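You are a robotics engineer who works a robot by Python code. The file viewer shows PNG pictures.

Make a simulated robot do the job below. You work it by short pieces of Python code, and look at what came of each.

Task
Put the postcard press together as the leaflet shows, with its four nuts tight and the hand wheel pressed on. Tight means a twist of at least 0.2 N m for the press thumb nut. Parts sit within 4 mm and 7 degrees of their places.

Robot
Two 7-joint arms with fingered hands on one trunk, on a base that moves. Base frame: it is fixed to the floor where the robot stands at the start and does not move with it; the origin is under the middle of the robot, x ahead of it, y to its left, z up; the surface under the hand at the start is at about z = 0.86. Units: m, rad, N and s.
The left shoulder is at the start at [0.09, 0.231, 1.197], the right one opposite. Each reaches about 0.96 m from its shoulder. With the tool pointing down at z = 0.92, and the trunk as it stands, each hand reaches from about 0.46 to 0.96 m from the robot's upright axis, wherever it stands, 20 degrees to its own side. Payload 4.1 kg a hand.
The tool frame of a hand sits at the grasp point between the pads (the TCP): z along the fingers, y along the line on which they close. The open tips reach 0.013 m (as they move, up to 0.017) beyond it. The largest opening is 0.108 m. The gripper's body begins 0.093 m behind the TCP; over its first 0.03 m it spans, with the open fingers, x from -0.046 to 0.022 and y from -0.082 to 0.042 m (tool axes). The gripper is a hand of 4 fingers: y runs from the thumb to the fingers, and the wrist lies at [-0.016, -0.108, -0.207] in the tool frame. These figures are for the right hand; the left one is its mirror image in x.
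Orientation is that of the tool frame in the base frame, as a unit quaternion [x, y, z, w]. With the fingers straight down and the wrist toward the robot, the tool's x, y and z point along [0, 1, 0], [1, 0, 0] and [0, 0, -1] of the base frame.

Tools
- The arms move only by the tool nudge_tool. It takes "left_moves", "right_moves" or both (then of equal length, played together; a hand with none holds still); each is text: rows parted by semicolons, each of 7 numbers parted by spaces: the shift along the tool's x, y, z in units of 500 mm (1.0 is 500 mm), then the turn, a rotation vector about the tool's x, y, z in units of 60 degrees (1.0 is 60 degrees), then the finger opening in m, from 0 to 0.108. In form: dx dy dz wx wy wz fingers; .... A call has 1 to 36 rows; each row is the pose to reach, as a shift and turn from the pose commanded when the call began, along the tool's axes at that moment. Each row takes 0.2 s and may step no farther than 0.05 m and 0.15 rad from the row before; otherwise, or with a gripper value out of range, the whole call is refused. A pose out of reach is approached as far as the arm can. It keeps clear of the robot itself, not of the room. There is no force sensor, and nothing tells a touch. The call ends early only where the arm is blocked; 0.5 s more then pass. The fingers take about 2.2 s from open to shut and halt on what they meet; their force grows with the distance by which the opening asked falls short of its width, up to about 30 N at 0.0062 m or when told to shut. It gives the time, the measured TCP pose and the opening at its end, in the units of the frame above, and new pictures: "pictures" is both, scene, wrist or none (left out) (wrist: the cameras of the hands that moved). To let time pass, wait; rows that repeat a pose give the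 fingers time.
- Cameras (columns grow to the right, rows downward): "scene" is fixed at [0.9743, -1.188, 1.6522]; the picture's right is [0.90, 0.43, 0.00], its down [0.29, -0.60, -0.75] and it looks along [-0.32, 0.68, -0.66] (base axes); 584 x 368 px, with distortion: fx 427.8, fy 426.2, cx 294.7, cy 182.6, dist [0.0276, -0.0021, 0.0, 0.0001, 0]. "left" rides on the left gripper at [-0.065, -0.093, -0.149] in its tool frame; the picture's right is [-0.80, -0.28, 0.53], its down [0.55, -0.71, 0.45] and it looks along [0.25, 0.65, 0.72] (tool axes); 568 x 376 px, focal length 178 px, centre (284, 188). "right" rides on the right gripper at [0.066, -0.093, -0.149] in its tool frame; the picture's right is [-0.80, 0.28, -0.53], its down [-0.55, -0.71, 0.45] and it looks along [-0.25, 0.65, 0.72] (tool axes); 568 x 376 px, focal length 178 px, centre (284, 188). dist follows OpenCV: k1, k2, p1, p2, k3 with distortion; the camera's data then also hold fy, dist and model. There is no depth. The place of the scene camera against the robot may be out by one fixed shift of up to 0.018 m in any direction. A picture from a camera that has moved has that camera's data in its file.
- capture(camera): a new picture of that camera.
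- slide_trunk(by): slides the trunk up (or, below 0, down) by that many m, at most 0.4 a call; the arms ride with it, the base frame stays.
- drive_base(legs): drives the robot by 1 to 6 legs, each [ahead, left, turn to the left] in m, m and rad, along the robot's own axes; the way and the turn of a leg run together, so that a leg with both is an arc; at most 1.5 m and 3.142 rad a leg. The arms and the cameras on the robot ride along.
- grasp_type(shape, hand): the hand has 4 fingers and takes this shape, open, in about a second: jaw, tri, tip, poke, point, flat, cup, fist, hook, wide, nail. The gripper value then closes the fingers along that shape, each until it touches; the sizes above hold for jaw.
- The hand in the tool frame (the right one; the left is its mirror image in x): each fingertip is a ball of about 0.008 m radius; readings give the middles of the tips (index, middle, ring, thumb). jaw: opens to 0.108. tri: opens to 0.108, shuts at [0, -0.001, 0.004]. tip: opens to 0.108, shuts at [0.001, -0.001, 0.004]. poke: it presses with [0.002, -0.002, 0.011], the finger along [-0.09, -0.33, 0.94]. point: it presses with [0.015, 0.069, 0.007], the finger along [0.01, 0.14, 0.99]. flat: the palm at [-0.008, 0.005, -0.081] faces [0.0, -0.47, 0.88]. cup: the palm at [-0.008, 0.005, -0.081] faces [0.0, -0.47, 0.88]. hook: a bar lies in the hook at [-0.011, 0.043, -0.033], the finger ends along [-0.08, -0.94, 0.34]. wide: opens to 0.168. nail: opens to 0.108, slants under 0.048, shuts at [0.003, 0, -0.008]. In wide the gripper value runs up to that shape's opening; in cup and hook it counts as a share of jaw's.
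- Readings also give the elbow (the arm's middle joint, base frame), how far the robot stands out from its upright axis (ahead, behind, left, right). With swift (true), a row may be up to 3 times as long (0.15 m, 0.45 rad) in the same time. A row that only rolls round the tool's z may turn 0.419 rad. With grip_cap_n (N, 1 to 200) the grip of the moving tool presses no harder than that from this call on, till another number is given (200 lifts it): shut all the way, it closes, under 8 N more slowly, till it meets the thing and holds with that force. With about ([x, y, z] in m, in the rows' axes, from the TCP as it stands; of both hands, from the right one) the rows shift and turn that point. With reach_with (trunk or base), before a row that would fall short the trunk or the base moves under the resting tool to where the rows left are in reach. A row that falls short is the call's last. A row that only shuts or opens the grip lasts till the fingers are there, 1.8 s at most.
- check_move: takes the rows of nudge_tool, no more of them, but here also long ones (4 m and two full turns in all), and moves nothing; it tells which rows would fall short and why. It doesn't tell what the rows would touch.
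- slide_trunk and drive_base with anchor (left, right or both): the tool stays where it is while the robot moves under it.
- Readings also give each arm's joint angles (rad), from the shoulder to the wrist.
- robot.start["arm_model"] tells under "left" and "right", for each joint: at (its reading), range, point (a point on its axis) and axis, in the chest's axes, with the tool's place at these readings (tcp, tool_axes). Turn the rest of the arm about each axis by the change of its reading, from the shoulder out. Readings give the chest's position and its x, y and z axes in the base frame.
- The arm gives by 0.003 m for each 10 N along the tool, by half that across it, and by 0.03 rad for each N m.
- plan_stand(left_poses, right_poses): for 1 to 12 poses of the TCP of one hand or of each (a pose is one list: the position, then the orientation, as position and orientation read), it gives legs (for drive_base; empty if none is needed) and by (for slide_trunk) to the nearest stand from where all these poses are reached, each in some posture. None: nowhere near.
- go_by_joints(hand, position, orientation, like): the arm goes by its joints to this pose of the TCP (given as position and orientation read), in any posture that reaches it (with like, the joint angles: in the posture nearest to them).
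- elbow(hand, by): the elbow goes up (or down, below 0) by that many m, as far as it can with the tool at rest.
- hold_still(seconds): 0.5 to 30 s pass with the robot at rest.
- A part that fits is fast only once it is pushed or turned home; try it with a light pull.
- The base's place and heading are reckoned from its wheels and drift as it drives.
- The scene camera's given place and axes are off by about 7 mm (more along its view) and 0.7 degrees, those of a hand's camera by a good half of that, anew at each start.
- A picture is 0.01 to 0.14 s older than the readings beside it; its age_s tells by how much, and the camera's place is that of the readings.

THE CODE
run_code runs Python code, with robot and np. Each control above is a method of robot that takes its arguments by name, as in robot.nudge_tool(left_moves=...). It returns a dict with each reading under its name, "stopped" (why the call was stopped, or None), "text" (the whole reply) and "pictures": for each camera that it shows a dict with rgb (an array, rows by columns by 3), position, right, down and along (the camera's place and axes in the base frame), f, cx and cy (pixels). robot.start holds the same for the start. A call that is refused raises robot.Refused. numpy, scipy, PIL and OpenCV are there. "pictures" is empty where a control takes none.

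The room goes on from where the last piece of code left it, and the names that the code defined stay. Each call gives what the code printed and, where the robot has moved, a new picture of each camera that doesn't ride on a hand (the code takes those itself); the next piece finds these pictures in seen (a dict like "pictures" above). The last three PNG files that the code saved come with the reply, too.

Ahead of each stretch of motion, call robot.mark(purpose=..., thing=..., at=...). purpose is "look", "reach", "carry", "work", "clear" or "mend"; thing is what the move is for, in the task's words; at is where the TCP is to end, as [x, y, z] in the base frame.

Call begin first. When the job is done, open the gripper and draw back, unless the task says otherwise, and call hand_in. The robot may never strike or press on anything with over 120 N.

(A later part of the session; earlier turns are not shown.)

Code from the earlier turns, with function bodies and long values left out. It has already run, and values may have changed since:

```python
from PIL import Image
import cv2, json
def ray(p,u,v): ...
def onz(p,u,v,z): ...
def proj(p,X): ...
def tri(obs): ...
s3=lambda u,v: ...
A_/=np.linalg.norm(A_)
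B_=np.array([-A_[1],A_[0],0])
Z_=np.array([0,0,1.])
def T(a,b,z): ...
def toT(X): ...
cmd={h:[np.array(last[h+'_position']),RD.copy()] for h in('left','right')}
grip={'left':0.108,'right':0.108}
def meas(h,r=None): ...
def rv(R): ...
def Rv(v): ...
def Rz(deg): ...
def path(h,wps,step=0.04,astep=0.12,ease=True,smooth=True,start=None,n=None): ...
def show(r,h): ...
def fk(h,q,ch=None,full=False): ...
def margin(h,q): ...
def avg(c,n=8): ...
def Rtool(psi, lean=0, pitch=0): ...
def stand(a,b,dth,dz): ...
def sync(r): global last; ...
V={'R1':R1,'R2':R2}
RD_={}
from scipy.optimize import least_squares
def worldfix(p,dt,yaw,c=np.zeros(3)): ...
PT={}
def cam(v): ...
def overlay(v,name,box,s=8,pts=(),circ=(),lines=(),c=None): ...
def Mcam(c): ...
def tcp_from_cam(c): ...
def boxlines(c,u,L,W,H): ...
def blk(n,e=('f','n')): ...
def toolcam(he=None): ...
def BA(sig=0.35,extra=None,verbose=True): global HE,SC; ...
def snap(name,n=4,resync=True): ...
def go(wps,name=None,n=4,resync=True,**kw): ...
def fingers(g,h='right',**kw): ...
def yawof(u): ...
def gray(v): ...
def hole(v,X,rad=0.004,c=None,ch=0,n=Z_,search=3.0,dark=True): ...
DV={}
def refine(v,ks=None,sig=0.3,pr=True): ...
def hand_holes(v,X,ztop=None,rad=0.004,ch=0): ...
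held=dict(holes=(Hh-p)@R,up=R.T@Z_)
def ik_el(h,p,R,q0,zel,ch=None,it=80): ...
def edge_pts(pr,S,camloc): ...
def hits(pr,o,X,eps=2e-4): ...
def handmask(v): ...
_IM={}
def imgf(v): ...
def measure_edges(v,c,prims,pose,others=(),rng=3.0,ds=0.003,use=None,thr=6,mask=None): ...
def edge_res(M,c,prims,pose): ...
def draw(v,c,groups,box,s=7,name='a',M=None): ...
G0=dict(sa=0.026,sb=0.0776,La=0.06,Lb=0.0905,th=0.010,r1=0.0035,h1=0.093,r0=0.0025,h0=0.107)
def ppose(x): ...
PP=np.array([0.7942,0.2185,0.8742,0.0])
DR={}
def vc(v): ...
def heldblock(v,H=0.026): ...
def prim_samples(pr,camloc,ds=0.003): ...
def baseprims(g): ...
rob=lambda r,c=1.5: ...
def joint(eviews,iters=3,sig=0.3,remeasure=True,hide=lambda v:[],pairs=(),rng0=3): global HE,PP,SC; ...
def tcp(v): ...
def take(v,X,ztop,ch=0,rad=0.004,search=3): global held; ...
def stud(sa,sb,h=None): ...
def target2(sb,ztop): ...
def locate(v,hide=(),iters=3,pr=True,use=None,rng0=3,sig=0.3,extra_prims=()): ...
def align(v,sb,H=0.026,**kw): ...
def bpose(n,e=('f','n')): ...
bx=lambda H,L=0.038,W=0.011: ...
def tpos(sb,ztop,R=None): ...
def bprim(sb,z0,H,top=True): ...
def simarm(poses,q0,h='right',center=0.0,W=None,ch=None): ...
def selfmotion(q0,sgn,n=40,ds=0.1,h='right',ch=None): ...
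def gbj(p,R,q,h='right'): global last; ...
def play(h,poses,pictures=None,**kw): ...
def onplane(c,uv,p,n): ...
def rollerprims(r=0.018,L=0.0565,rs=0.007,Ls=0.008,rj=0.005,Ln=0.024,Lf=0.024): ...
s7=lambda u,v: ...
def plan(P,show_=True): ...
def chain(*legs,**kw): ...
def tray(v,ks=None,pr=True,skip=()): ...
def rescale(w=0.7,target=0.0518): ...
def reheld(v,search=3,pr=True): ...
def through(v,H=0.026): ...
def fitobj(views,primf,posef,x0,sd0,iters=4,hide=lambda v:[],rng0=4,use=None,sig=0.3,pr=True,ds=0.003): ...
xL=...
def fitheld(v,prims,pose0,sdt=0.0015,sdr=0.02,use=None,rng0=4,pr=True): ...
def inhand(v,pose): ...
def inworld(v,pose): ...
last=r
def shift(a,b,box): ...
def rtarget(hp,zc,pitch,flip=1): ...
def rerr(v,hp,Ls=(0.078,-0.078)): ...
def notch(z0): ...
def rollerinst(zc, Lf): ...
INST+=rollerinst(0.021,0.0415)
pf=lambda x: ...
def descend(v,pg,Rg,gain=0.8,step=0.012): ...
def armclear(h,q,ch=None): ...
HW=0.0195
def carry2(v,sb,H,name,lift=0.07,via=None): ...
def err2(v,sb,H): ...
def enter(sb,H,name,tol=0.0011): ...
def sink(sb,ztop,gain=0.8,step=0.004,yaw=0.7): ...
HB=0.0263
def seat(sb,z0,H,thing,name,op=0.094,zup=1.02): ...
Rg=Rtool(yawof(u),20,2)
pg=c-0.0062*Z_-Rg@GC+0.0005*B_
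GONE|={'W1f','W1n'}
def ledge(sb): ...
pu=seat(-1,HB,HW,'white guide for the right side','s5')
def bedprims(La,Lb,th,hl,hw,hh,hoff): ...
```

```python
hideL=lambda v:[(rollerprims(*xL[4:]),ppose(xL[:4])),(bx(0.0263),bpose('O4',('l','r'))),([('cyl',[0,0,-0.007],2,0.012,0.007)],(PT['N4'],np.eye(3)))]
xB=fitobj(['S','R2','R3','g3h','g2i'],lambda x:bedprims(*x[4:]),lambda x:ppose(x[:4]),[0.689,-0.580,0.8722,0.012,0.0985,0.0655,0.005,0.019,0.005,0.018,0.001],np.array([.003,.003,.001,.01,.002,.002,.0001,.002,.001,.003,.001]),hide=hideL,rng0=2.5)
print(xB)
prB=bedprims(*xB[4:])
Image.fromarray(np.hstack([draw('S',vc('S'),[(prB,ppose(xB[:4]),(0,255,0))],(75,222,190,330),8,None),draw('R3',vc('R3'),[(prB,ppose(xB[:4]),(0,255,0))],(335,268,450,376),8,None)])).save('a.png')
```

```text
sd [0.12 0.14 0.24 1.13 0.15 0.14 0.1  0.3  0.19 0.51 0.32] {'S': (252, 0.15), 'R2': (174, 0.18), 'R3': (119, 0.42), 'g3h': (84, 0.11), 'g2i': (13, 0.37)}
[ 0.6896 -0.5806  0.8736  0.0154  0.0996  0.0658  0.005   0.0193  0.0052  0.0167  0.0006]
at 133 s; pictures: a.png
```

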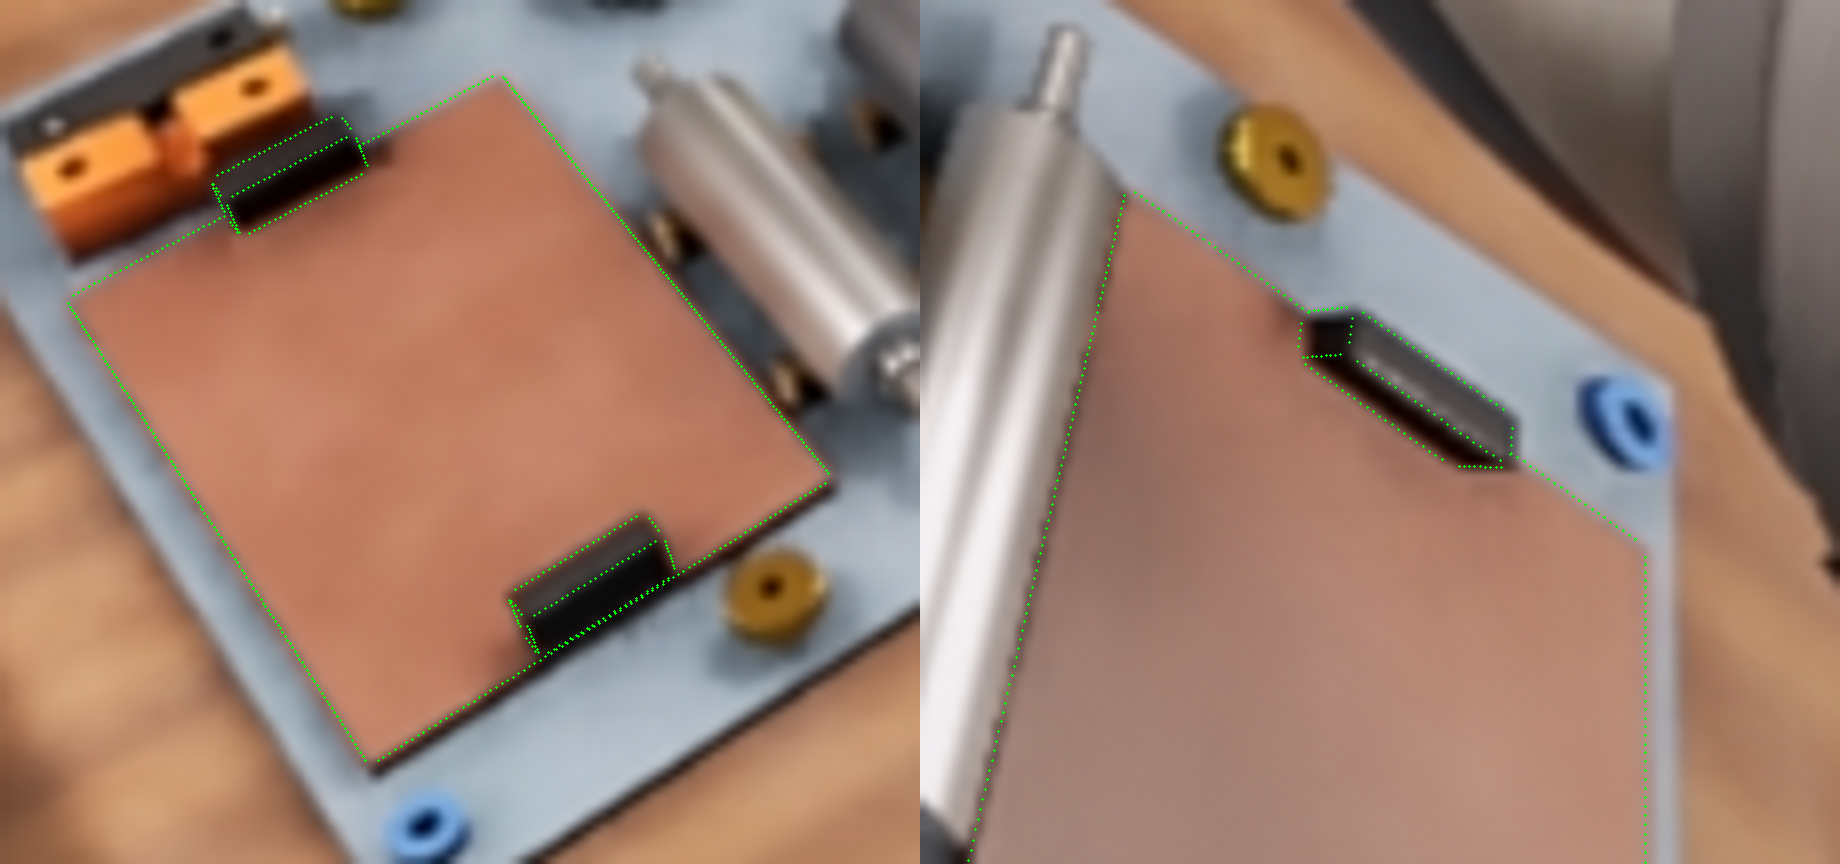

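```python
K={'bedP':(T(0.784,-0.579,0.885),Rtool(1,0,17)),'bedH':(T(0.886,0.22,1.03),Rtool(0,0,17)),'bedS':(T(0.886,0.22,0.928),Rtool(0,0,17)),
'O2':(T(0.753,-0.365,0.89),Rtool(-12,20,3)),'O4+':(T(0.566,-0.604,0.89),Rtool(86,15)),'O4-':(T(0.566,-0.604,0.89),Rtool(-94,15)),'rolL+':(T(0.718,-0.484,0.887),Rtool(90,0,6)),'rolL-':(T(0.718,-0.484,0.887),Rtool(-90,0,6)),
'T1+':(T(0.551,-0.378,0.878),Rtool(91)),'T1-':(T(0.551,-0.378,0.878),Rtool(-89)),'T2+':(T(0.526,-0.599,0.878),Rtool(91)),'T2-':(T(0.526,-0.599,0.878),Rtool(-89)),
'P1':(T(0.538,-0.261,0.875),Rtool(70)),'P2':(T(0.506,-0.352,0.875),Rtool(80)),'P4':(T(0.814,-0.64,0.875),Rtool(0)),'N3':(T(0.53,-0.53,0.878),Rtool(20)),'N4':(T(0.8145,-0.544,0.878),Rtool(20)),
'pL':(T(0.792,0.297,0.94),Rtool(0,20,3)),'pLh':(T(0.792,0.297,1.02),Rtool(0,20,3)),'pL0':(T(0.792,0.297,0.96),Rtool(0,0,0)),'pL0h':(T(0.792,0.297,1.0),Rtool(0,0,0)),'pL90':(T(0.792,0.297,0.96),Rtool(90,0,0)),'rolS':(T(0.792,0.22,0.94),Rtool(0,0,14)),
'nFL0':(T(0.818,0.298,0.985),Rtool(-10)),'nFL1':(T(0.818,0.298,0.985),Rtool(110)),'nFL2':(T(0.818,0.298,0.985),Rtool(140)),'nNL0':(T(0.766,0.298,0.985),Rtool(0)),'nNL2':(T(0.766,0.298,0.985),Rtool(140)),'wheel':(T(0.792,0.095,0.895),Rtool(0,45))}
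def evalstand(st,K=K,verbose=True):
    ch=stand(*st);pm=T(0.72,-0.15,1.03);q0,_=ik_el('right',pm,Rtool(10,10),last['right_joint angles'],1.12+st[3]-0.05,ch);out=[]
    for k,(p,R) in K.items():
        Q=simarm(path('right',[(np.r_[p[:2],max(p[2],1.0)],R),(p,R)],start=(pm,Rtool(10,10))),q0,ch=ch);q=Q[-1];e=np.linalg.norm(fk('right',q,ch)[0]-p)
        m=margin('right',q);out.append(f"{k}:{'X%.3f'%e if e>0.002 else ''} m{m.min():.2f}(j{m.argmin()+1})"+(f" c{armclear('right',q,ch):.3f}" if toT(p)[1]>0 else ''))
    print(st,' | '.join(out))
for st in[(0.05,0,0,0.05),(0.05,0.08,0,0.05),(0.05,0.0,16,0.05),(0.05,0.05,12,0.08),(0.05,0.05,20,0.12)]: evalstand(st)
for uv in[(247,99),(318,82),(130,152),(100,200),(505,110)]: print(toT(onz(vc('S'),*uv,0.0)))
```

```text
(0.05, 0, 0, 0.05) bedP: m0.82(j6) | bedH: m0.44(j4) c0.077 | bedS: m0.32(j4) c0.034 | O2: m0.62(j4) | O4+: m0.07(j6) | O4-: m0.31(j6) | rolL+: m0.40(j6) | rolL-: m0.16(j6) | T1+: m0.50(j4) | T1-: m0.09(j4) | T2+: m0.17(j6) | T2-: m0.21(j6) | P1: m0.14(j4) | P2: m0.28(j4) | P4: m0.92(j4) | N3: m0.35(j1) | N4: m1.02(j6) | pL: m0.67(j6) c0.026 | pLh: m0.54(j6) c0.035 | pL0: m0.45(j6) c-0.007 | pL0h: m0.39(j6) c0.006 | pL90: m0.79(j2) c0.084 | rolS: m0.39(j6) c0.055 | nFL0: m0.42(j6) c-0.009 | nFL1:X0.016 m0.41(j4) c0.069 | nFL2:X0.059 m0.26(j4) c0.074 | nNL0: m0.35(j6) c-0.012 | nNL2:X0.024 m0.34(j6) c0.054 | wheel: m0.71(j4) c0.136
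(0.05, 0.08, 0, 0.05) bedP: m0.41(j4) | bedH: m0.41(j6) c0.083 | bedS: m0.56(j6) c0.060 | O2: m0.78(j4) | O4+:X0.012 m0.00(j6) | O4-: m0.44(j6) | rolL+: m0.25(j6) | rolL-: m0.26(j6) | T1+: m0.34(j6) | T1-: m0.21(j4) | T2+: m0.10(j6) | T2-: m0.34(j6) | P1: m0.28(j4) | P2: m0.45(j6) | P4:X0.024 m0.36(j4) | N3: m0.43(j1) | N4: m0.68(j4) | pL: m0.61(j6) c0.027 | pLh: m0.48(j6) c0.031 | pL0: m0.36(j6) c0.002 | pL0h: m0.30(j6) c0.004 | pL90: m0.77(j6) c0.086 | rolS: m0.33(j6) c0.056 | nFL0: m0.30(j6) c-0.003 | nFL1: m0.55(j6) c0.067 | nFL2:X0.029 m0.21(j4) c0.056 | nNL0: m0.26(j6) c-0.012 | nNL2: m0.28(j6) c0.044 | wheel: m0.64(j4) c0.136
(0.05, 0.0, 16, 0.05) bedP: m0.66(j1) | bedH: m0.34(j6) c0.116 | bedS: m0.49(j6) c0.100 | O2: m0.55(j1) | O4+: m0.06(j6) | O4-: m0.37(j1) | rolL+: m0.34(j6) | rolL-: m0.19(j6) | T1+: m0.32(j1) | T1-: m0.06(j4) | T2+: m0.11(j6) | T2-: m0.25(j1) | P1: m0.11(j4) | P2: m0.23(j1) | P4: m0.74(j1) | N3: m0.17(j1) | N4: m0.67(j1) | pL: m0.58(j6) c0.035 | pLh: m0.45(j6) c0.052 | pL0: m0.31(j6) c0.023 | pL0h: m0.25(j6) c0.029 | pL90: m0.83(j6) c0.104 | rolS: m0.31(j6) c0.075 | nFL0: m0.24(j6) c0.023 | nFL1: m0.62(j6) c0.107 | nFL2:X0.010 m0.26(j4) c0.055 | nNL0: m0.21(j6) c0.011 | nNL2: m0.34(j6) c0.080 | wheel: m0.54(j4) c0.136
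(0.05, 0.05, 12, 0.08) bedP: m0.71(j4) | bedH: m0.37(j6) c0.111 | bedS: m0.53(j6) c0.089 | O2: m0.57(j1) | O4+:X0.012 m0.00(j6) | O4-: m0.42(j1) | rolL+: m0.35(j6) | rolL-: m0.30(j6) | T1+: m0.33(j1) | T1-: m0.19(j4) | T2+: m0.14(j6) | T2-: m0.31(j1) | P1: m0.24(j1) | P2: m0.22(j1) | P4:X0.014 m0.40(j4) | N3: m0.17(j1) | N4: m0.82(j4) | pL: m0.62(j6) c0.031 | pLh: m0.48(j6) c0.045 | pL0: m0.33(j6) c0.015 | pL0h: m0.27(j6) c0.021 | pL90: m0.86(j6) c0.104 | rolS: m0.35(j6) c0.068 | nFL0: m0.26(j6) c0.015 | nFL1: m0.63(j6) c0.102 | nFL2:X0.005 m0.28(j6) c0.054 | nNL0: m0.24(j6) c0.003 | nNL2: m0.35(j6) c0.078 | wheel: m0.59(j4) c0.136
(0.05, 0.05, 20, 0.12) bedP: m0.33(j4) | bedH: m0.40(j6) c0.126 | bedS: m0.56(j6) c0.098 | O2: m0.38(j1) | O4+:X0.037 m0.04(j6) | O4-: m0.33(j1) | rolL+: m0.40(j6) | rolL-: m0.40(j6) | T1+: m0.16(j1) | T1-: m0.19(j6) | T2+: m0.18(j6) | T2-: m0.21(j1) | P1: m0.13(j1) | P2: m0.14(j1) | P4:X0.032 m0.39(j4) | N3: m0.15(j1) | N4: m0.54(j4) | pL: m0.66(j6) c0.030 | pLh: m0.52(j6) c0.048 | pL0: m0.35(j6) c0.017 | pL0h: m0.28(j6) c0.025 | pL90: m0.95(j6) c0.104 | rolS: m0.40(j6) c0.071 | nFL0: m0.26(j6) c0.020 | nFL1: m0.71(j6) c0.119 | nFL2: m0.35(j6) c0.076 | nNL0: m0.25(j6) c0.006 | nNL2: m0.43(j6) c0.097 | wheel: m0.61(j4) c0.136
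[-1.021   0.9018  0.    ]
[-0.8716  1.496   0.    ]
[-0.9579 -0.0568  0.    ]
[-0.6441 -0.3748 -0.    ]
[0.3224 2.2397 0.    ]
at 133 s; pictures: none, as the robot has not moved
```

```python
robot.mark(purpose='reach',thing='bed',at=T(0.784,-0.579,0.885).tolist())
r=robot.drive_base(legs=[[0,0,float(np.radians(15))]],anchor='right');print(r['stopped'],r['robot x, y, heading'],r['chest position'],r['chest axes'])
print([l for l in r['text'].split('\n') if ':' not in l or 'bump' in l or 'short' in l]);sync(r);show(r,'right');show(r,'left')
snap('u6',resync=False);locate('u6',rng0=5,iters=4)
draw('u6',vc('u6'),[(baseprims(G0)+INST,ppose(PP),(0,255,0))],(90,170,330,340),5,'b');
```

```text
None [0.0437, -0.02, 0.259] [0.0492, -0.0185, 1.2131] [[0.9674, 0.2534, -0.0033], [-0.2534, 0.9674, -0.0001], [0.0032, 0.0009, 1.0]]
[]
right t 135.3 p [ 0.7752 -0.1981  1.0202] T [0.7895 0.1301 1.0202] err mm [-0.557   2.2566  2.3404] rot [ 0.001  0.    -0.   ] w 0.0935 elbow T [ 0.603 -0.275  1.107] q [0.625, 1.131, -0.517, 2.093, 0.733, -1.485, 1.644]  
left t 135.3 p [0.569  0.4957 1.0343] T [0.3218 0.6826 1.0343] err mm [-0.4288  4.4647  0.7663] rot [-0.005  0.004  0.001] w 0.1081 elbow T [-0.138  0.596  1.319] q [1.415, 1.604, -1.578, 2.178, -2.831, 0.852, -1.105]  
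u6 actual-cmd T mm [ 0.4704 -1.5078  1.3822] rot [ 0.     -0.0032  0.0021] TCP T [0.7913 0.1268 1.0192]
u6 shift T mm [-1.42  4.55 -0.62] rot [-0.2 -0.8 -0.4] sd [0.25 0.25 0.33] n 543 med 0.23
at 135 s; pictures: scene, b.png
```

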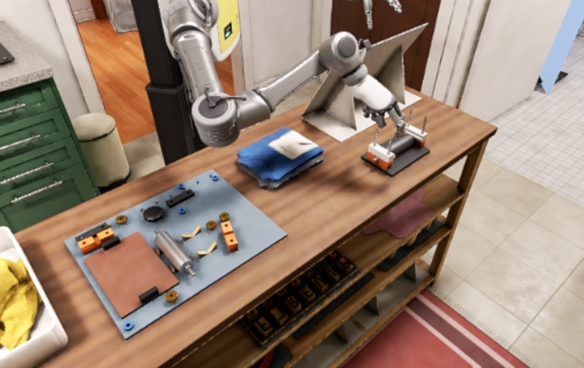

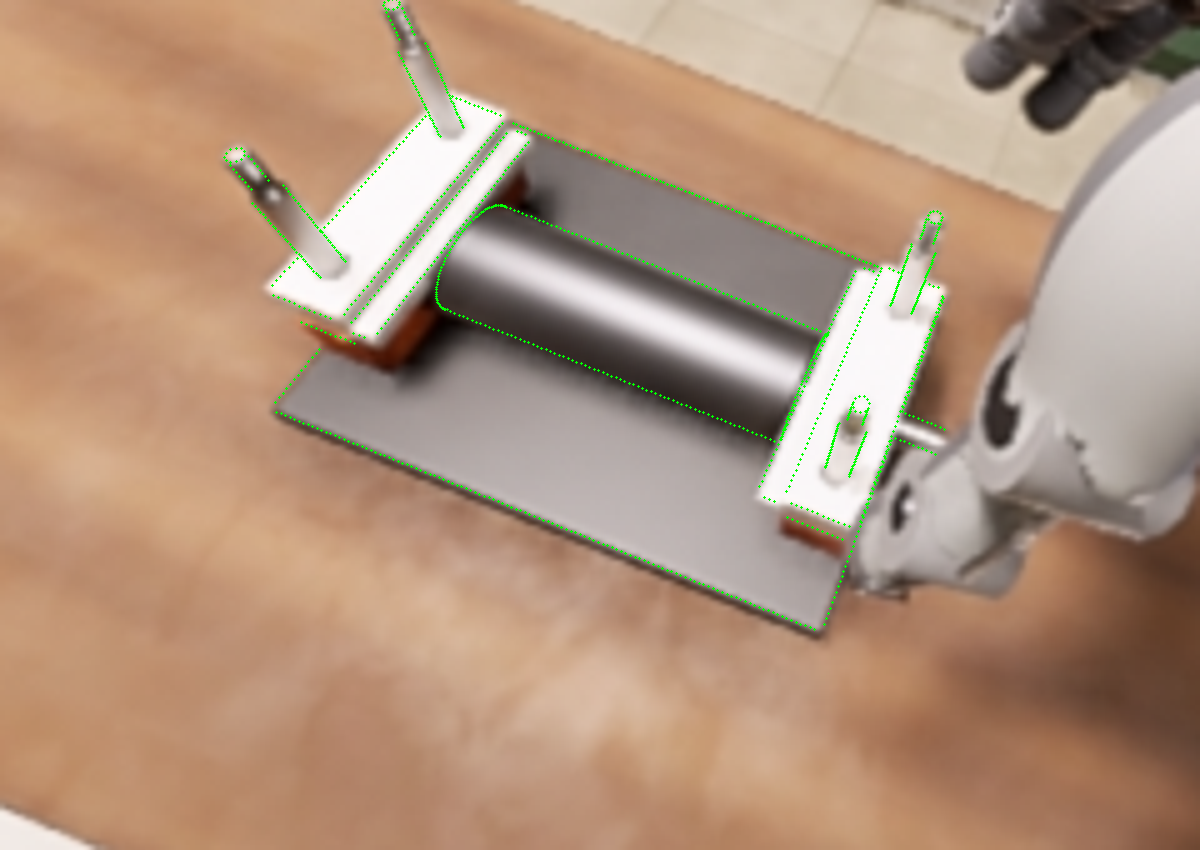

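```python
def yawdrift(v0,v1,depth=1.3):
    m=(1-cv2.dilate(handmask(v0),np.ones((21,21),np.uint8)));m[150:]=0
    pa=cv2.goodFeaturesToTrack(gray(v0),200,0.02,8,mask=m);pb,st,_=cv2.calcOpticalFlowPyrLK(gray(v0),gray(v1),pa,None,winSize=(15,15));pa=pa[:,0];pb=pb[:,0]
    c0=cam(v0);X=np.array([vc(v0)['position']+ray(c0,*q)[1]*depth for q in pa]);c1=dict(cam(v1));c1['position']=vc(v1)['position']
    s=least_squares(lambda x:rob((proj(worldfix(c1,np.zeros(3),x[0],c1['position']),X)-pb).ravel()/0.2),[0.0],x_scale=1e-3);print('yaw',s.x,'med',np.median(np.abs(s.fun))*0.2,len(pa));return s.x[0]
yw=yawdrift('u5','u6')
c0=T(0.048,0,0);c6=cam('u6');moved=worldfix(c6,np.zeros(3),yw,c0)['position'];dt=(vc('u6')['position']-moved)*[1,1,0];print(toT(dt)*1000)
WF=[dt,yw,c0]
_avg=avg
def snap(name,n=4,resync=False,pr=False):
    raw=_avg('right',n);V[name]=worldfix(raw,*WF);DV.pop(name,None);DR.pop(name,None);_IM.pop(name,None);p,R=tcp_from_cam(V[name])
    RD_[name]=(last,p,R)
    if pr: print(name,'actual-cmd T mm',toT(p-cmd['right'][0])*1000,'TCP T',toT(p))
def show(r,h):
    p,R=meas(h,r);print(h,'t',r['clock'],'T',toT(p),'w',r[h+'_width'],'elbow',toT(r[h+'_elbow']).round(2),'q',np.round(r[h+'_joint angles'],2),'STOP:' if r['stopped'] else '',r['stopped'] or '')
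snap('u6');locate('u6');cmd['right']=list(tcp('u6'))
cB,RB=ppose(xB[:4]);hc=cB+RB@[xB[4]-xB[10]-xB[8],0,0.0083];print('handle',toT(hc))
Rg=Rtool(np.degrees(xB[3]),0,17);GB=np.array([-0.0005,-0.002,0.0035]);pg=hc-Rg@GB
Pa=path('right',[(T(0.79,-0.05,1.035),Rtool(0,14,8),0.075),(pg+0.12*Z_+0.1*B_,Rg,0.04),(pg+0.035*Z_,Rg,0.03)])
Pc=path('right',[(pg+0.08*Z_,),(T(0.86,-0.2,1.02),),(T(0.886,0.0,1.02),),(T(0.886,0.22,1.02),),(T(0.886,0.22,0.928),)],start=(pg,Rg));plan(Pa);plan(Pa+Pc);
```

```text
yaw [0.0036] med 0.11216381621351545 168
[-0.9264  2.1581  0.    ]
u6 shift T mm [ 0.25 -0.1  -0.58] rot [-0.4  0.  -0.1] sd [0.25 0.25 0.33] n 551 med 0.22
handle [ 0.7834 -0.5792  0.8819]
rows 21 err 0.0 end q [-0.54  1.33  0.6   1.13  1.41 -1.22 -0.07] min margin [0.47 0.95 1.77 0.37 1.45 0.55 1.39] j6 -1.46 -1.16 j2max 1.61 elbow end [ 0.42 -0.48  1.16] min elbow z 1.111 leaf 0.098
rows 48 err 0.0 end q [ 1.07  0.71 -0.81  1.11  0.87 -1.51  1.13] min margin [0.47 0.91 1.76 0.37 1.43 0.32 1.39] j6 -1.69 -1.16 j2max 1.65 elbow end [ 0.63 -0.06  1.12] min elbow z 1.111 leaf 0.098
at 135 s; pictures: none, as the robot has not moved
```

```python
play('right',Pa);snap('g6h');tray('g6h');p,R=tcp('g6h');print(toT(p-cmd['right'][0])*1000,last['right_fingertips'])
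x=fitobj(['g6h'],lambda x:prB,lambda x:ppose(x[:4]),xB[:4],np.array([.003,.003,.001,.005]),hide=hideL,rng0=3);print((x-xB[:4])*1000)
draw('g6h',vc('g6h'),[(prB,ppose(x),(0,255,0))],(130,130,430,376),5,'a');
```

```text
right t 140.0 T [ 0.7829 -0.5804  0.9213] w 0.0278 elbow [ 0.41 -0.49  1.14] q [-0.53  1.29  0.67  1.16  1.35 -1.28 -0.06]  
g6h shift T mm [ 1.8356 -0.8833  0.4789] res {'N4': [0.1, -0.1]}
[-0.4804  1.3291  0.5563] [[0.0086, 0.0226, 0.0047], [-0.0103, 0.0232, 0.0035], [-0.0267, -0.0072, -0.06], [-0.0014, -0.0229, 0.0027]]
sd [0.22 0.12 0.62 2.22] {'g6h': (127, 0.11)}
[-0.2676  1.1212  0.4824 -0.1169]
at 140 s; pictures: scene, a.png
```

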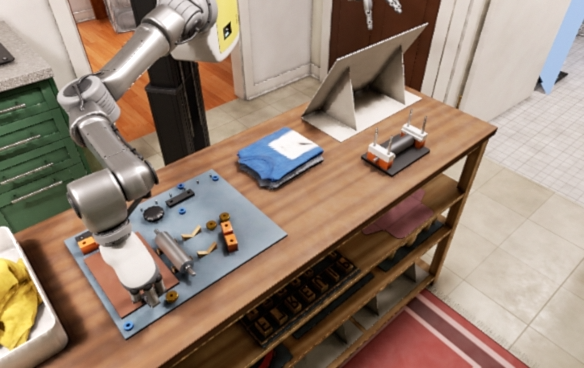

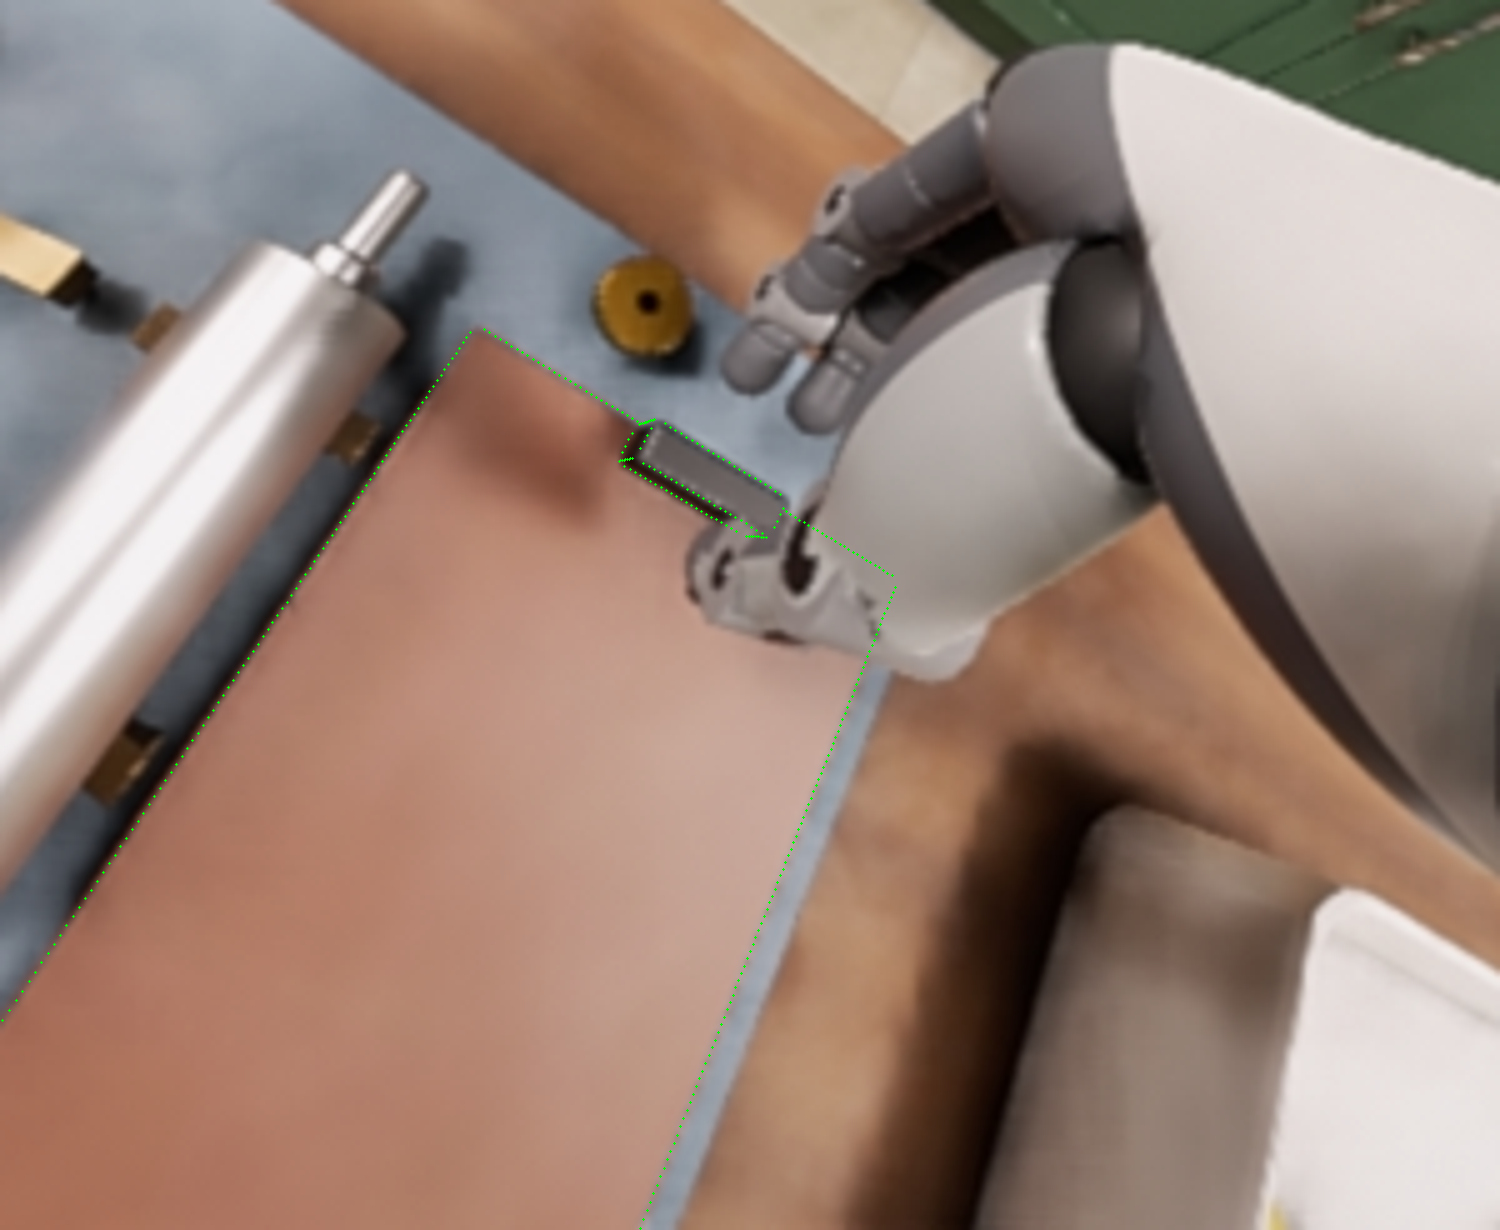

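```python
cB,RB=ppose(x);hc=cB+RB@[xB[4]-xB[10]-xB[8],0,0.0083];hc[2]=0.8826;pg=hc-Rg@GB;xB2=x.copy()
grip['right']=0.023
descend('g6h',pg,Rg,step=0.011)
fingers(0.0,grip_cap_n=40);snap('g6b',n=2);tray('g6b',pr=False)
hb=fitheld('g6b',prB,inhand('g6b',ppose(xB2)),sdt=0.0015,sdr=0.01)
def bedstate(v,hb):
    c,R=inworld(v,hb);print(' bed centre',toT(c),'tilt deg (near end down +)',np.degrees(np.arcsin(R[2,0])).round(2),'roll',np.degrees(np.arcsin(R[2,1])).round(2),'yaw',round(yawof(R[:,0]),2))
bedstate('g6b',hb)
robot.mark(purpose='carry',thing='bed',at=T(0.886,0.22,0.928).tolist())
go([(cmd['right'][0]+0.018*Z_,)],'g6c',n=2,step=0.009);tray('g6c',pr=False);print(last['right_fingertips'])
V['S5']=avg('scene',2)
Image.fromarray(np.hstack([draw('g6b',vc('g6b'),[(prB,inworld('g6b',hb),(0,255,0))],(130,140,380,376),3.5,None),draw('g6c',vc('g6c'),[(prB,inworld('g6c',hb),(0,255,0))],(130,140,380,376),3.5,None)])).save('a.png')
draw('S5',vc('S5'),[(prB,inworld('g6c',hb),(0,255,0))],(70,215,200,340),8,'b');
```

```text
right t 142.0 T [ 0.783  -0.5795  0.8868] w 0.0249 elbow [ 0.41 -0.48  1.13] q [-0.5   1.26  0.6   1.14  1.34 -1.22 -0.07]  
right t 143.5 T [ 0.7828 -0.5797  0.8865] w 0.0102 elbow [ 0.41 -0.49  1.13] q [-0.5   1.26  0.6   1.14  1.34 -1.22 -0.07]  
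[[0.0083, 0.0076, 0.0043], [-0.0088, 0.0078, 0.0033], [-0.0275, -0.0069, -0.0625], [0.0004, -0.017, 0.0023]]
sd [0.09 0.46 0.64 8.44 8.37 3.33] {'g6b': (148, 0.08)}
 in-hand change mm [ 0.   -1.29  0.71] rad [ 0.002  0.    -0.001]
 bed centre [ 0.6879 -0.5795  0.8737] tilt deg (near end down +) -0.12 roll 0.04 yaw 0.92
right t 144.8 T [ 0.7808 -0.5797  0.9037] w 0.005 elbow [ 0.41 -0.48  1.14] q [-0.52  1.28  0.64  1.16  1.35 -1.25 -0.06]  
[[0.0094, 0.0057, 0.0041], [-0.0122, 0.006, 0.003], [-0.027, -0.0045, -0.0713], [0.0004, -0.017, 0.0023]]
at 145 s; pictures: scene, a.png, b.png
```

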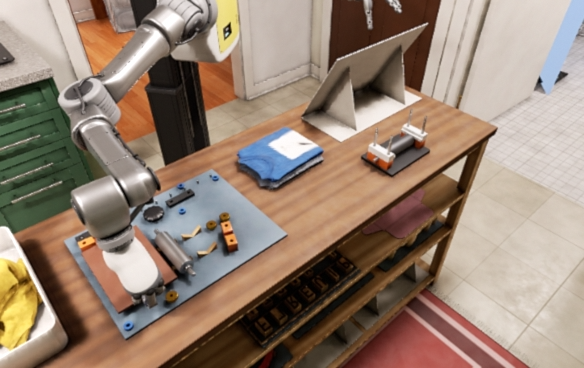

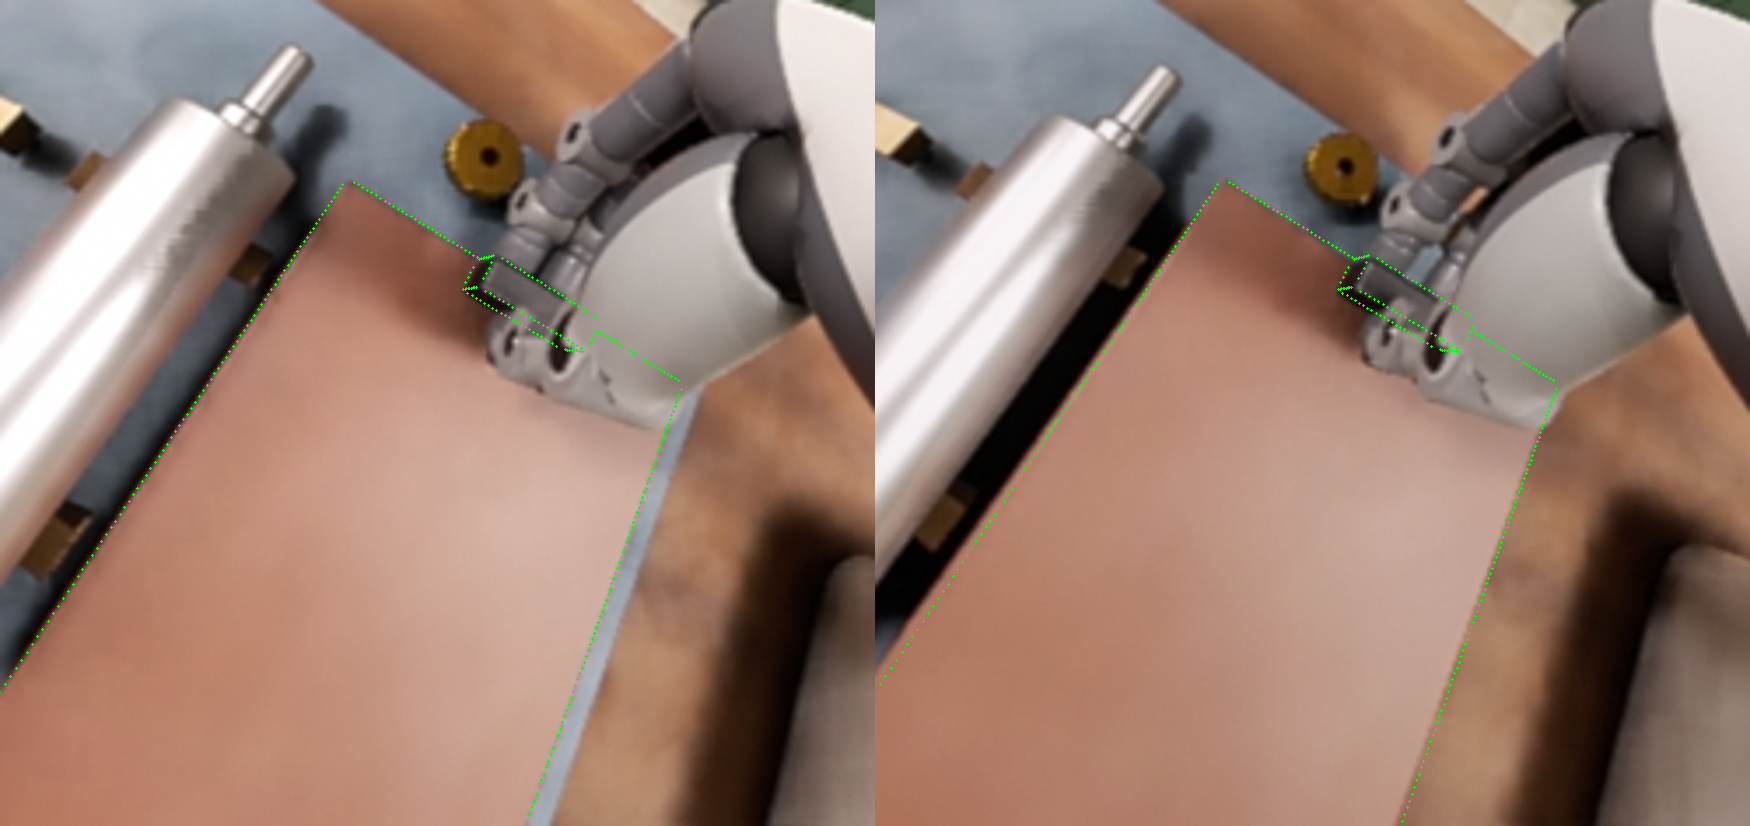

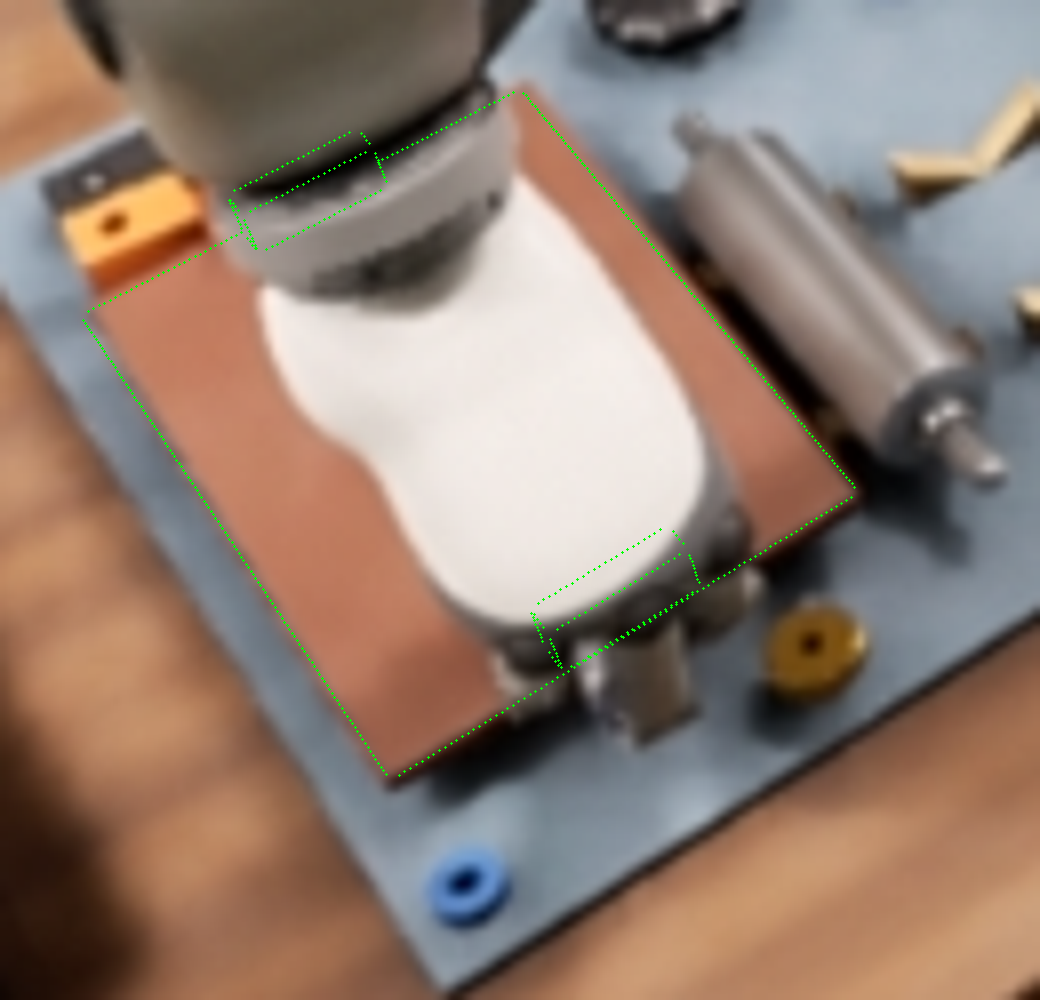

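```python
def fitbed(v,hb,sdt=0.0012,sdr=0.04,rng0=5,hide=lambda v:[]):
    p,R=tcp(v);piv=np.array([0,-0.003,0.004])
    tf=lambda x:(piv+Rv(x[3:])@(hb[0]-piv)+x[:3],Rv(x[3:])@hb[1])
    pf=lambda x:(p+R@tf(x)[0],R@tf(x)[1])
    x=fitobj([v],lambda x:prB,pf,np.zeros(6),np.r_[np.ones(3)*sdt,np.ones(3)*sdr],rng0=rng0,iters=6,ds=0.002,hide=hide)
    print(' change mm',(x[:3]*1000).round(2),'rad',x[3:].round(3));h=tf(x);bedstate(v,h);return h
hb1=fitbed('g6c',hb)
draw('g6c',vc('g6c'),[(prB,inworld('g6c',hb1),(0,255,0))],(100,140,380,376),4,'a');
```

```text
sd [ 0.23  0.62  0.8  10.35 15.46  4.99] {'g6c': (147, 0.08)}
 change mm [ 0.28 -0.7   0.47] rad [0.009 0.009 0.015]
 bed centre [ 0.6869 -0.5791  0.891 ] tilt deg (near end down +) -0.56 roll 0.15 yaw 0.26
at 145 s; pictures: a.png
```

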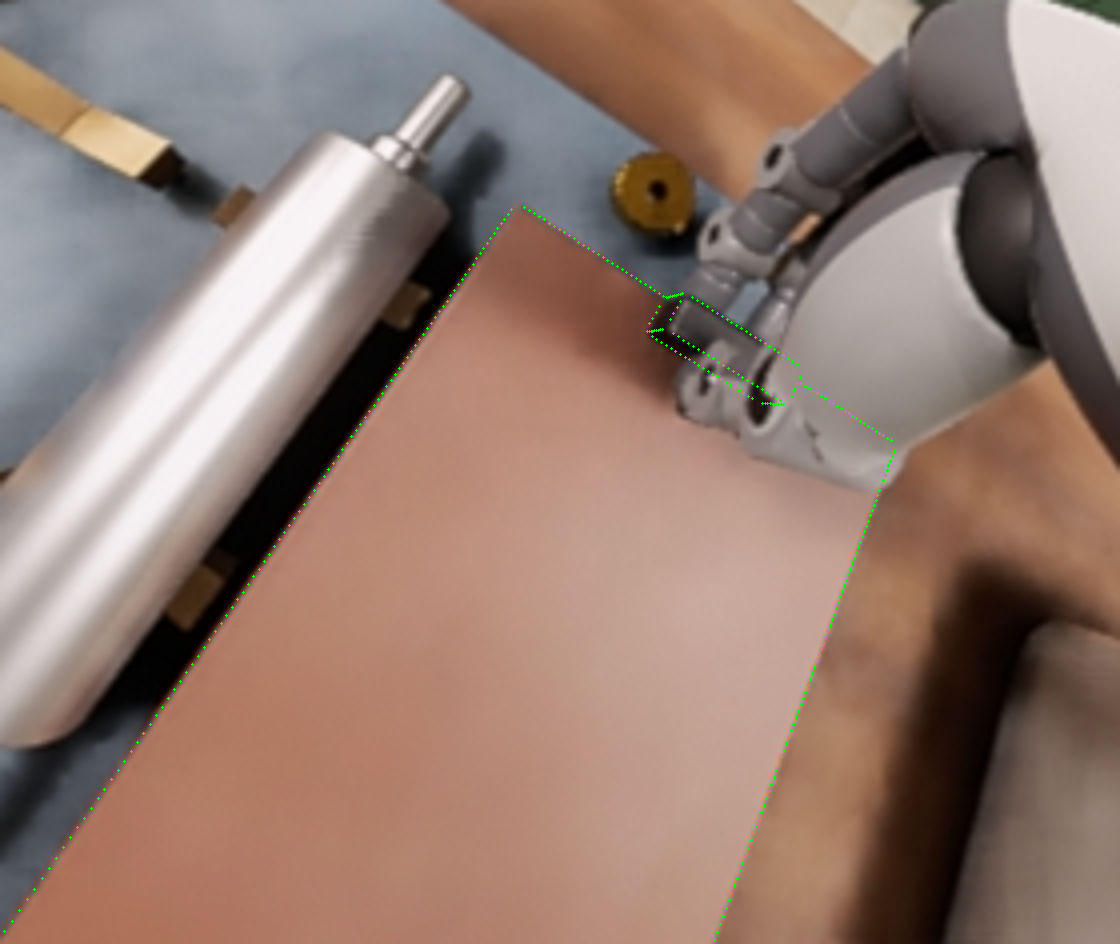

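```python
def btarget(hb,ztop):
    pp,Rp=ppose(PP);R=Rp@hb[1].T;return pp+ztop*Z_-R@hb[0],R
cmd['right'][0]=0.5*(cmd['right'][0]+tcp('g6c')[0])
pt,Rt=btarget(hb1,0.135)
P=path('right',[(cmd['right'][0]+0.055*Z_+0.01*A_,),(T(0.86,-0.3,1.01),Rt),(T(0.884,-0.03,1.035),Rt),(pt+0.015*Z_-0.02*B_,Rt),(pt,Rt)],step=0.04);plan(P)
play('right',P);snap('h6a',n=2);print(last['right_fingertips'])
hb2=fitbed('h6a',hb1);locate('h6a',hide=[(prB,inworld('h6a',hb2))])
def berr(v,hb):
    c,R=inworld(v,hb);pp,Rp=ppose(PP);print(' centre',(Rp.T@(c-pp)*1000).round(1),'rot',rv(Rp.T@R).round(4))
berr('h6a',hb2)
draw('h6a',vc('h6a'),[(prB,inworld('h6a',hb2),(0,255,255)),(baseprims(G0)+INST,ppose(PP),(0,255,0))],(70,140,400,376),4,'a');
```

```text
rows 24 err 0.0 end q [ 1.18  0.74 -0.75  1.13  0.89 -1.65  1.1 ] min margin [0.62 1.01 1.82 0.82 1.48 0.29 1.9 ] j6 -1.72 -1.27 j2max 1.55 elbow end [ 0.64 -0.05  1.16] min elbow z 1.146 leaf 0.107
right t 150.9 T [0.8905 0.2184 1.0194] w 0.0045 elbow [ 0.64 -0.06  1.15] q [ 1.16  0.75 -0.71  1.18  0.88 -1.68  1.11]  
[[0.0073, 0.005, 0.0043], [-0.0066, 0.0075, 0.0038], [-0.027, -0.0045, -0.0713], [0.0004, -0.017, 0.0023]]
sd [ 0.2   0.57  0.8  15.84 14.67  4.58] {'h6a': (135, 0.12)}
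 change mm [-0.75 -0.78  0.47] rad [ 0.004  0.017 -0.083]
 bed centre [0.7915 0.2131 1.0063] tilt deg (near end down +) -0.09 roll 2.51 yaw 4.52
h6a shift T mm [ 1.26 -1.6   0.09] rot [-0.   0.3 -0.1] sd [0.29 0.28 0.81] n 166 med 0.24
 centre [  0.9  -8.  134.8] rot [0.0434 0.0031 0.072 ]
at 151 s; pictures: scene, a.png
```

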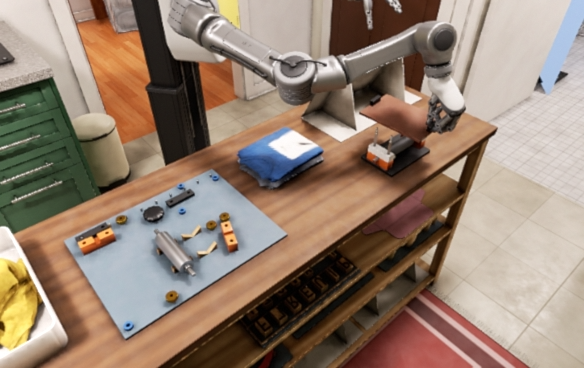

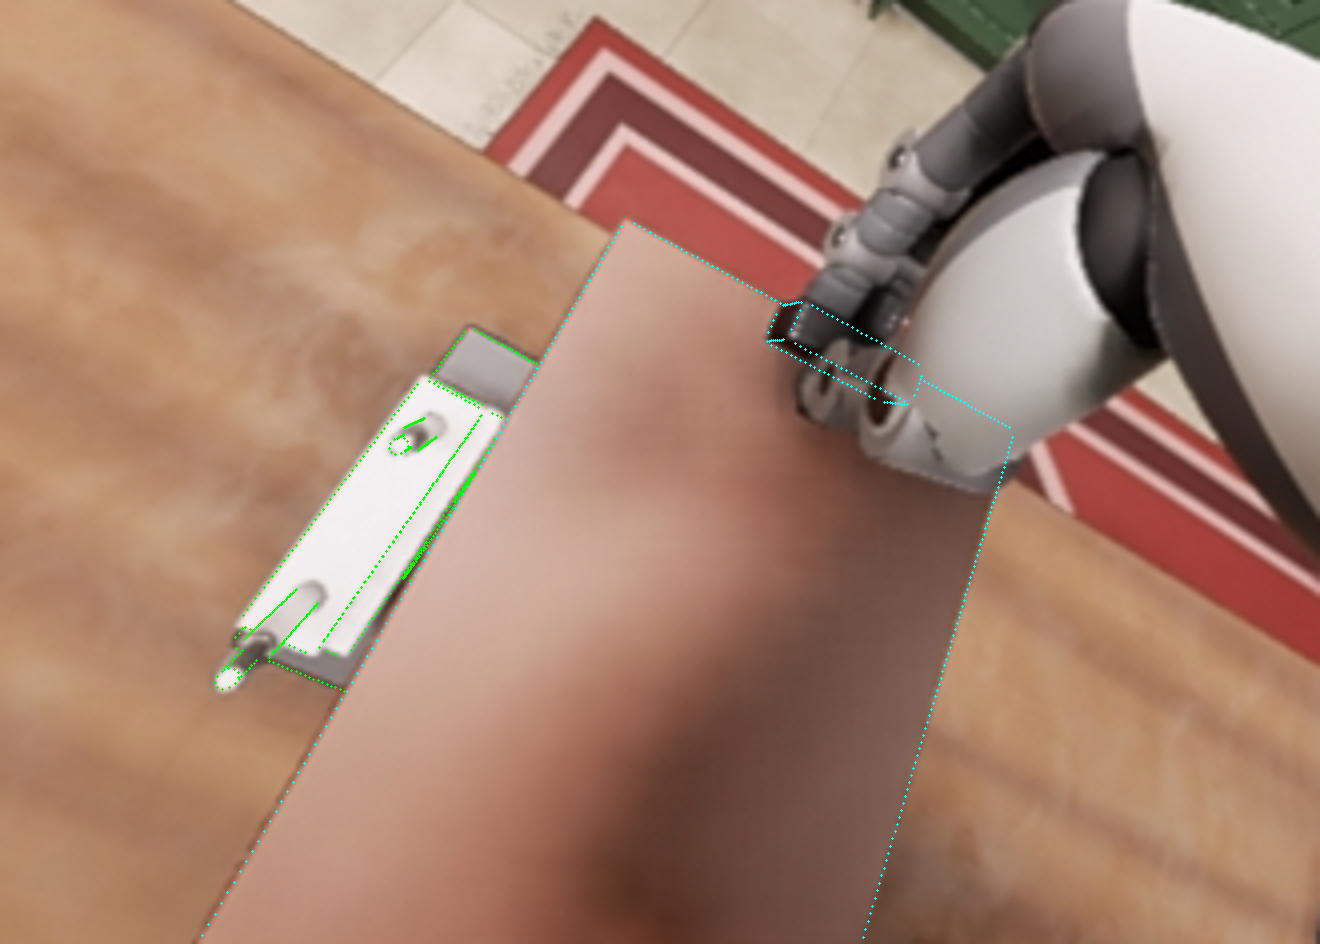

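```python
cmd['right']=list(tcp('h6a'));p0=cmd['right'][0]
pt,Rt=btarget(hb2,0.072)
go([(np.r_[pt[:2],p0[2]-0.012],Rt),(pt,Rt)],'h6b',n=2,step=0.02,astep=0.05);print(last['right_fingertips'])
hb3=fitbed('h6b',hb2,hide=lambda v:[(baseprims(G0)[1:],ppose(PP))]);locate('h6b',hide=[(prB,inworld('h6b',hb3))]);berr('h6b',hb3)
draw('h6b',vc('h6b'),[(prB,inworld('h6b',hb3),(0,255,255)),(baseprims(G0)+INST,ppose(PP),(0,255,0))],(70,140,400,376),4,'a');
```

```text
right t 152.6 T [0.8909 0.2199 0.9581] w 0.0034 elbow [ 0.63 -0.05  1.13] q [ 1.11  0.71 -0.78  1.13  0.83 -1.63  1.19]  
[[0.0093, 0.0062, 0.0036], [-0.0073, 0.007, 0.0038], [-0.027, -0.0045, -0.0713], [-0.0002, -0.0159, 0.0033]]
sd [ 0.2   0.54  0.77 10.62 12.48  4.27] {'h6b': (139, 0.18)}
 change mm [-0.29 -0.1   0.42] rad [ 0.02  -0.006  0.008]
 bed centre [0.7888 0.2213 0.945 ] tilt deg (near end down +) -1.13 roll -0.37 yaw 0.08
h6b shift T mm [ 1.49 -1.44 -0.29] rot [ 0.3  0.4 -0. ] sd [0.19 0.18 0.38] n 156 med 0.36
 centre [-1.4  0.3 73. ] rot [-0.0067  0.0193 -0.0053]
at 153 s; pictures: scene, a.png
```

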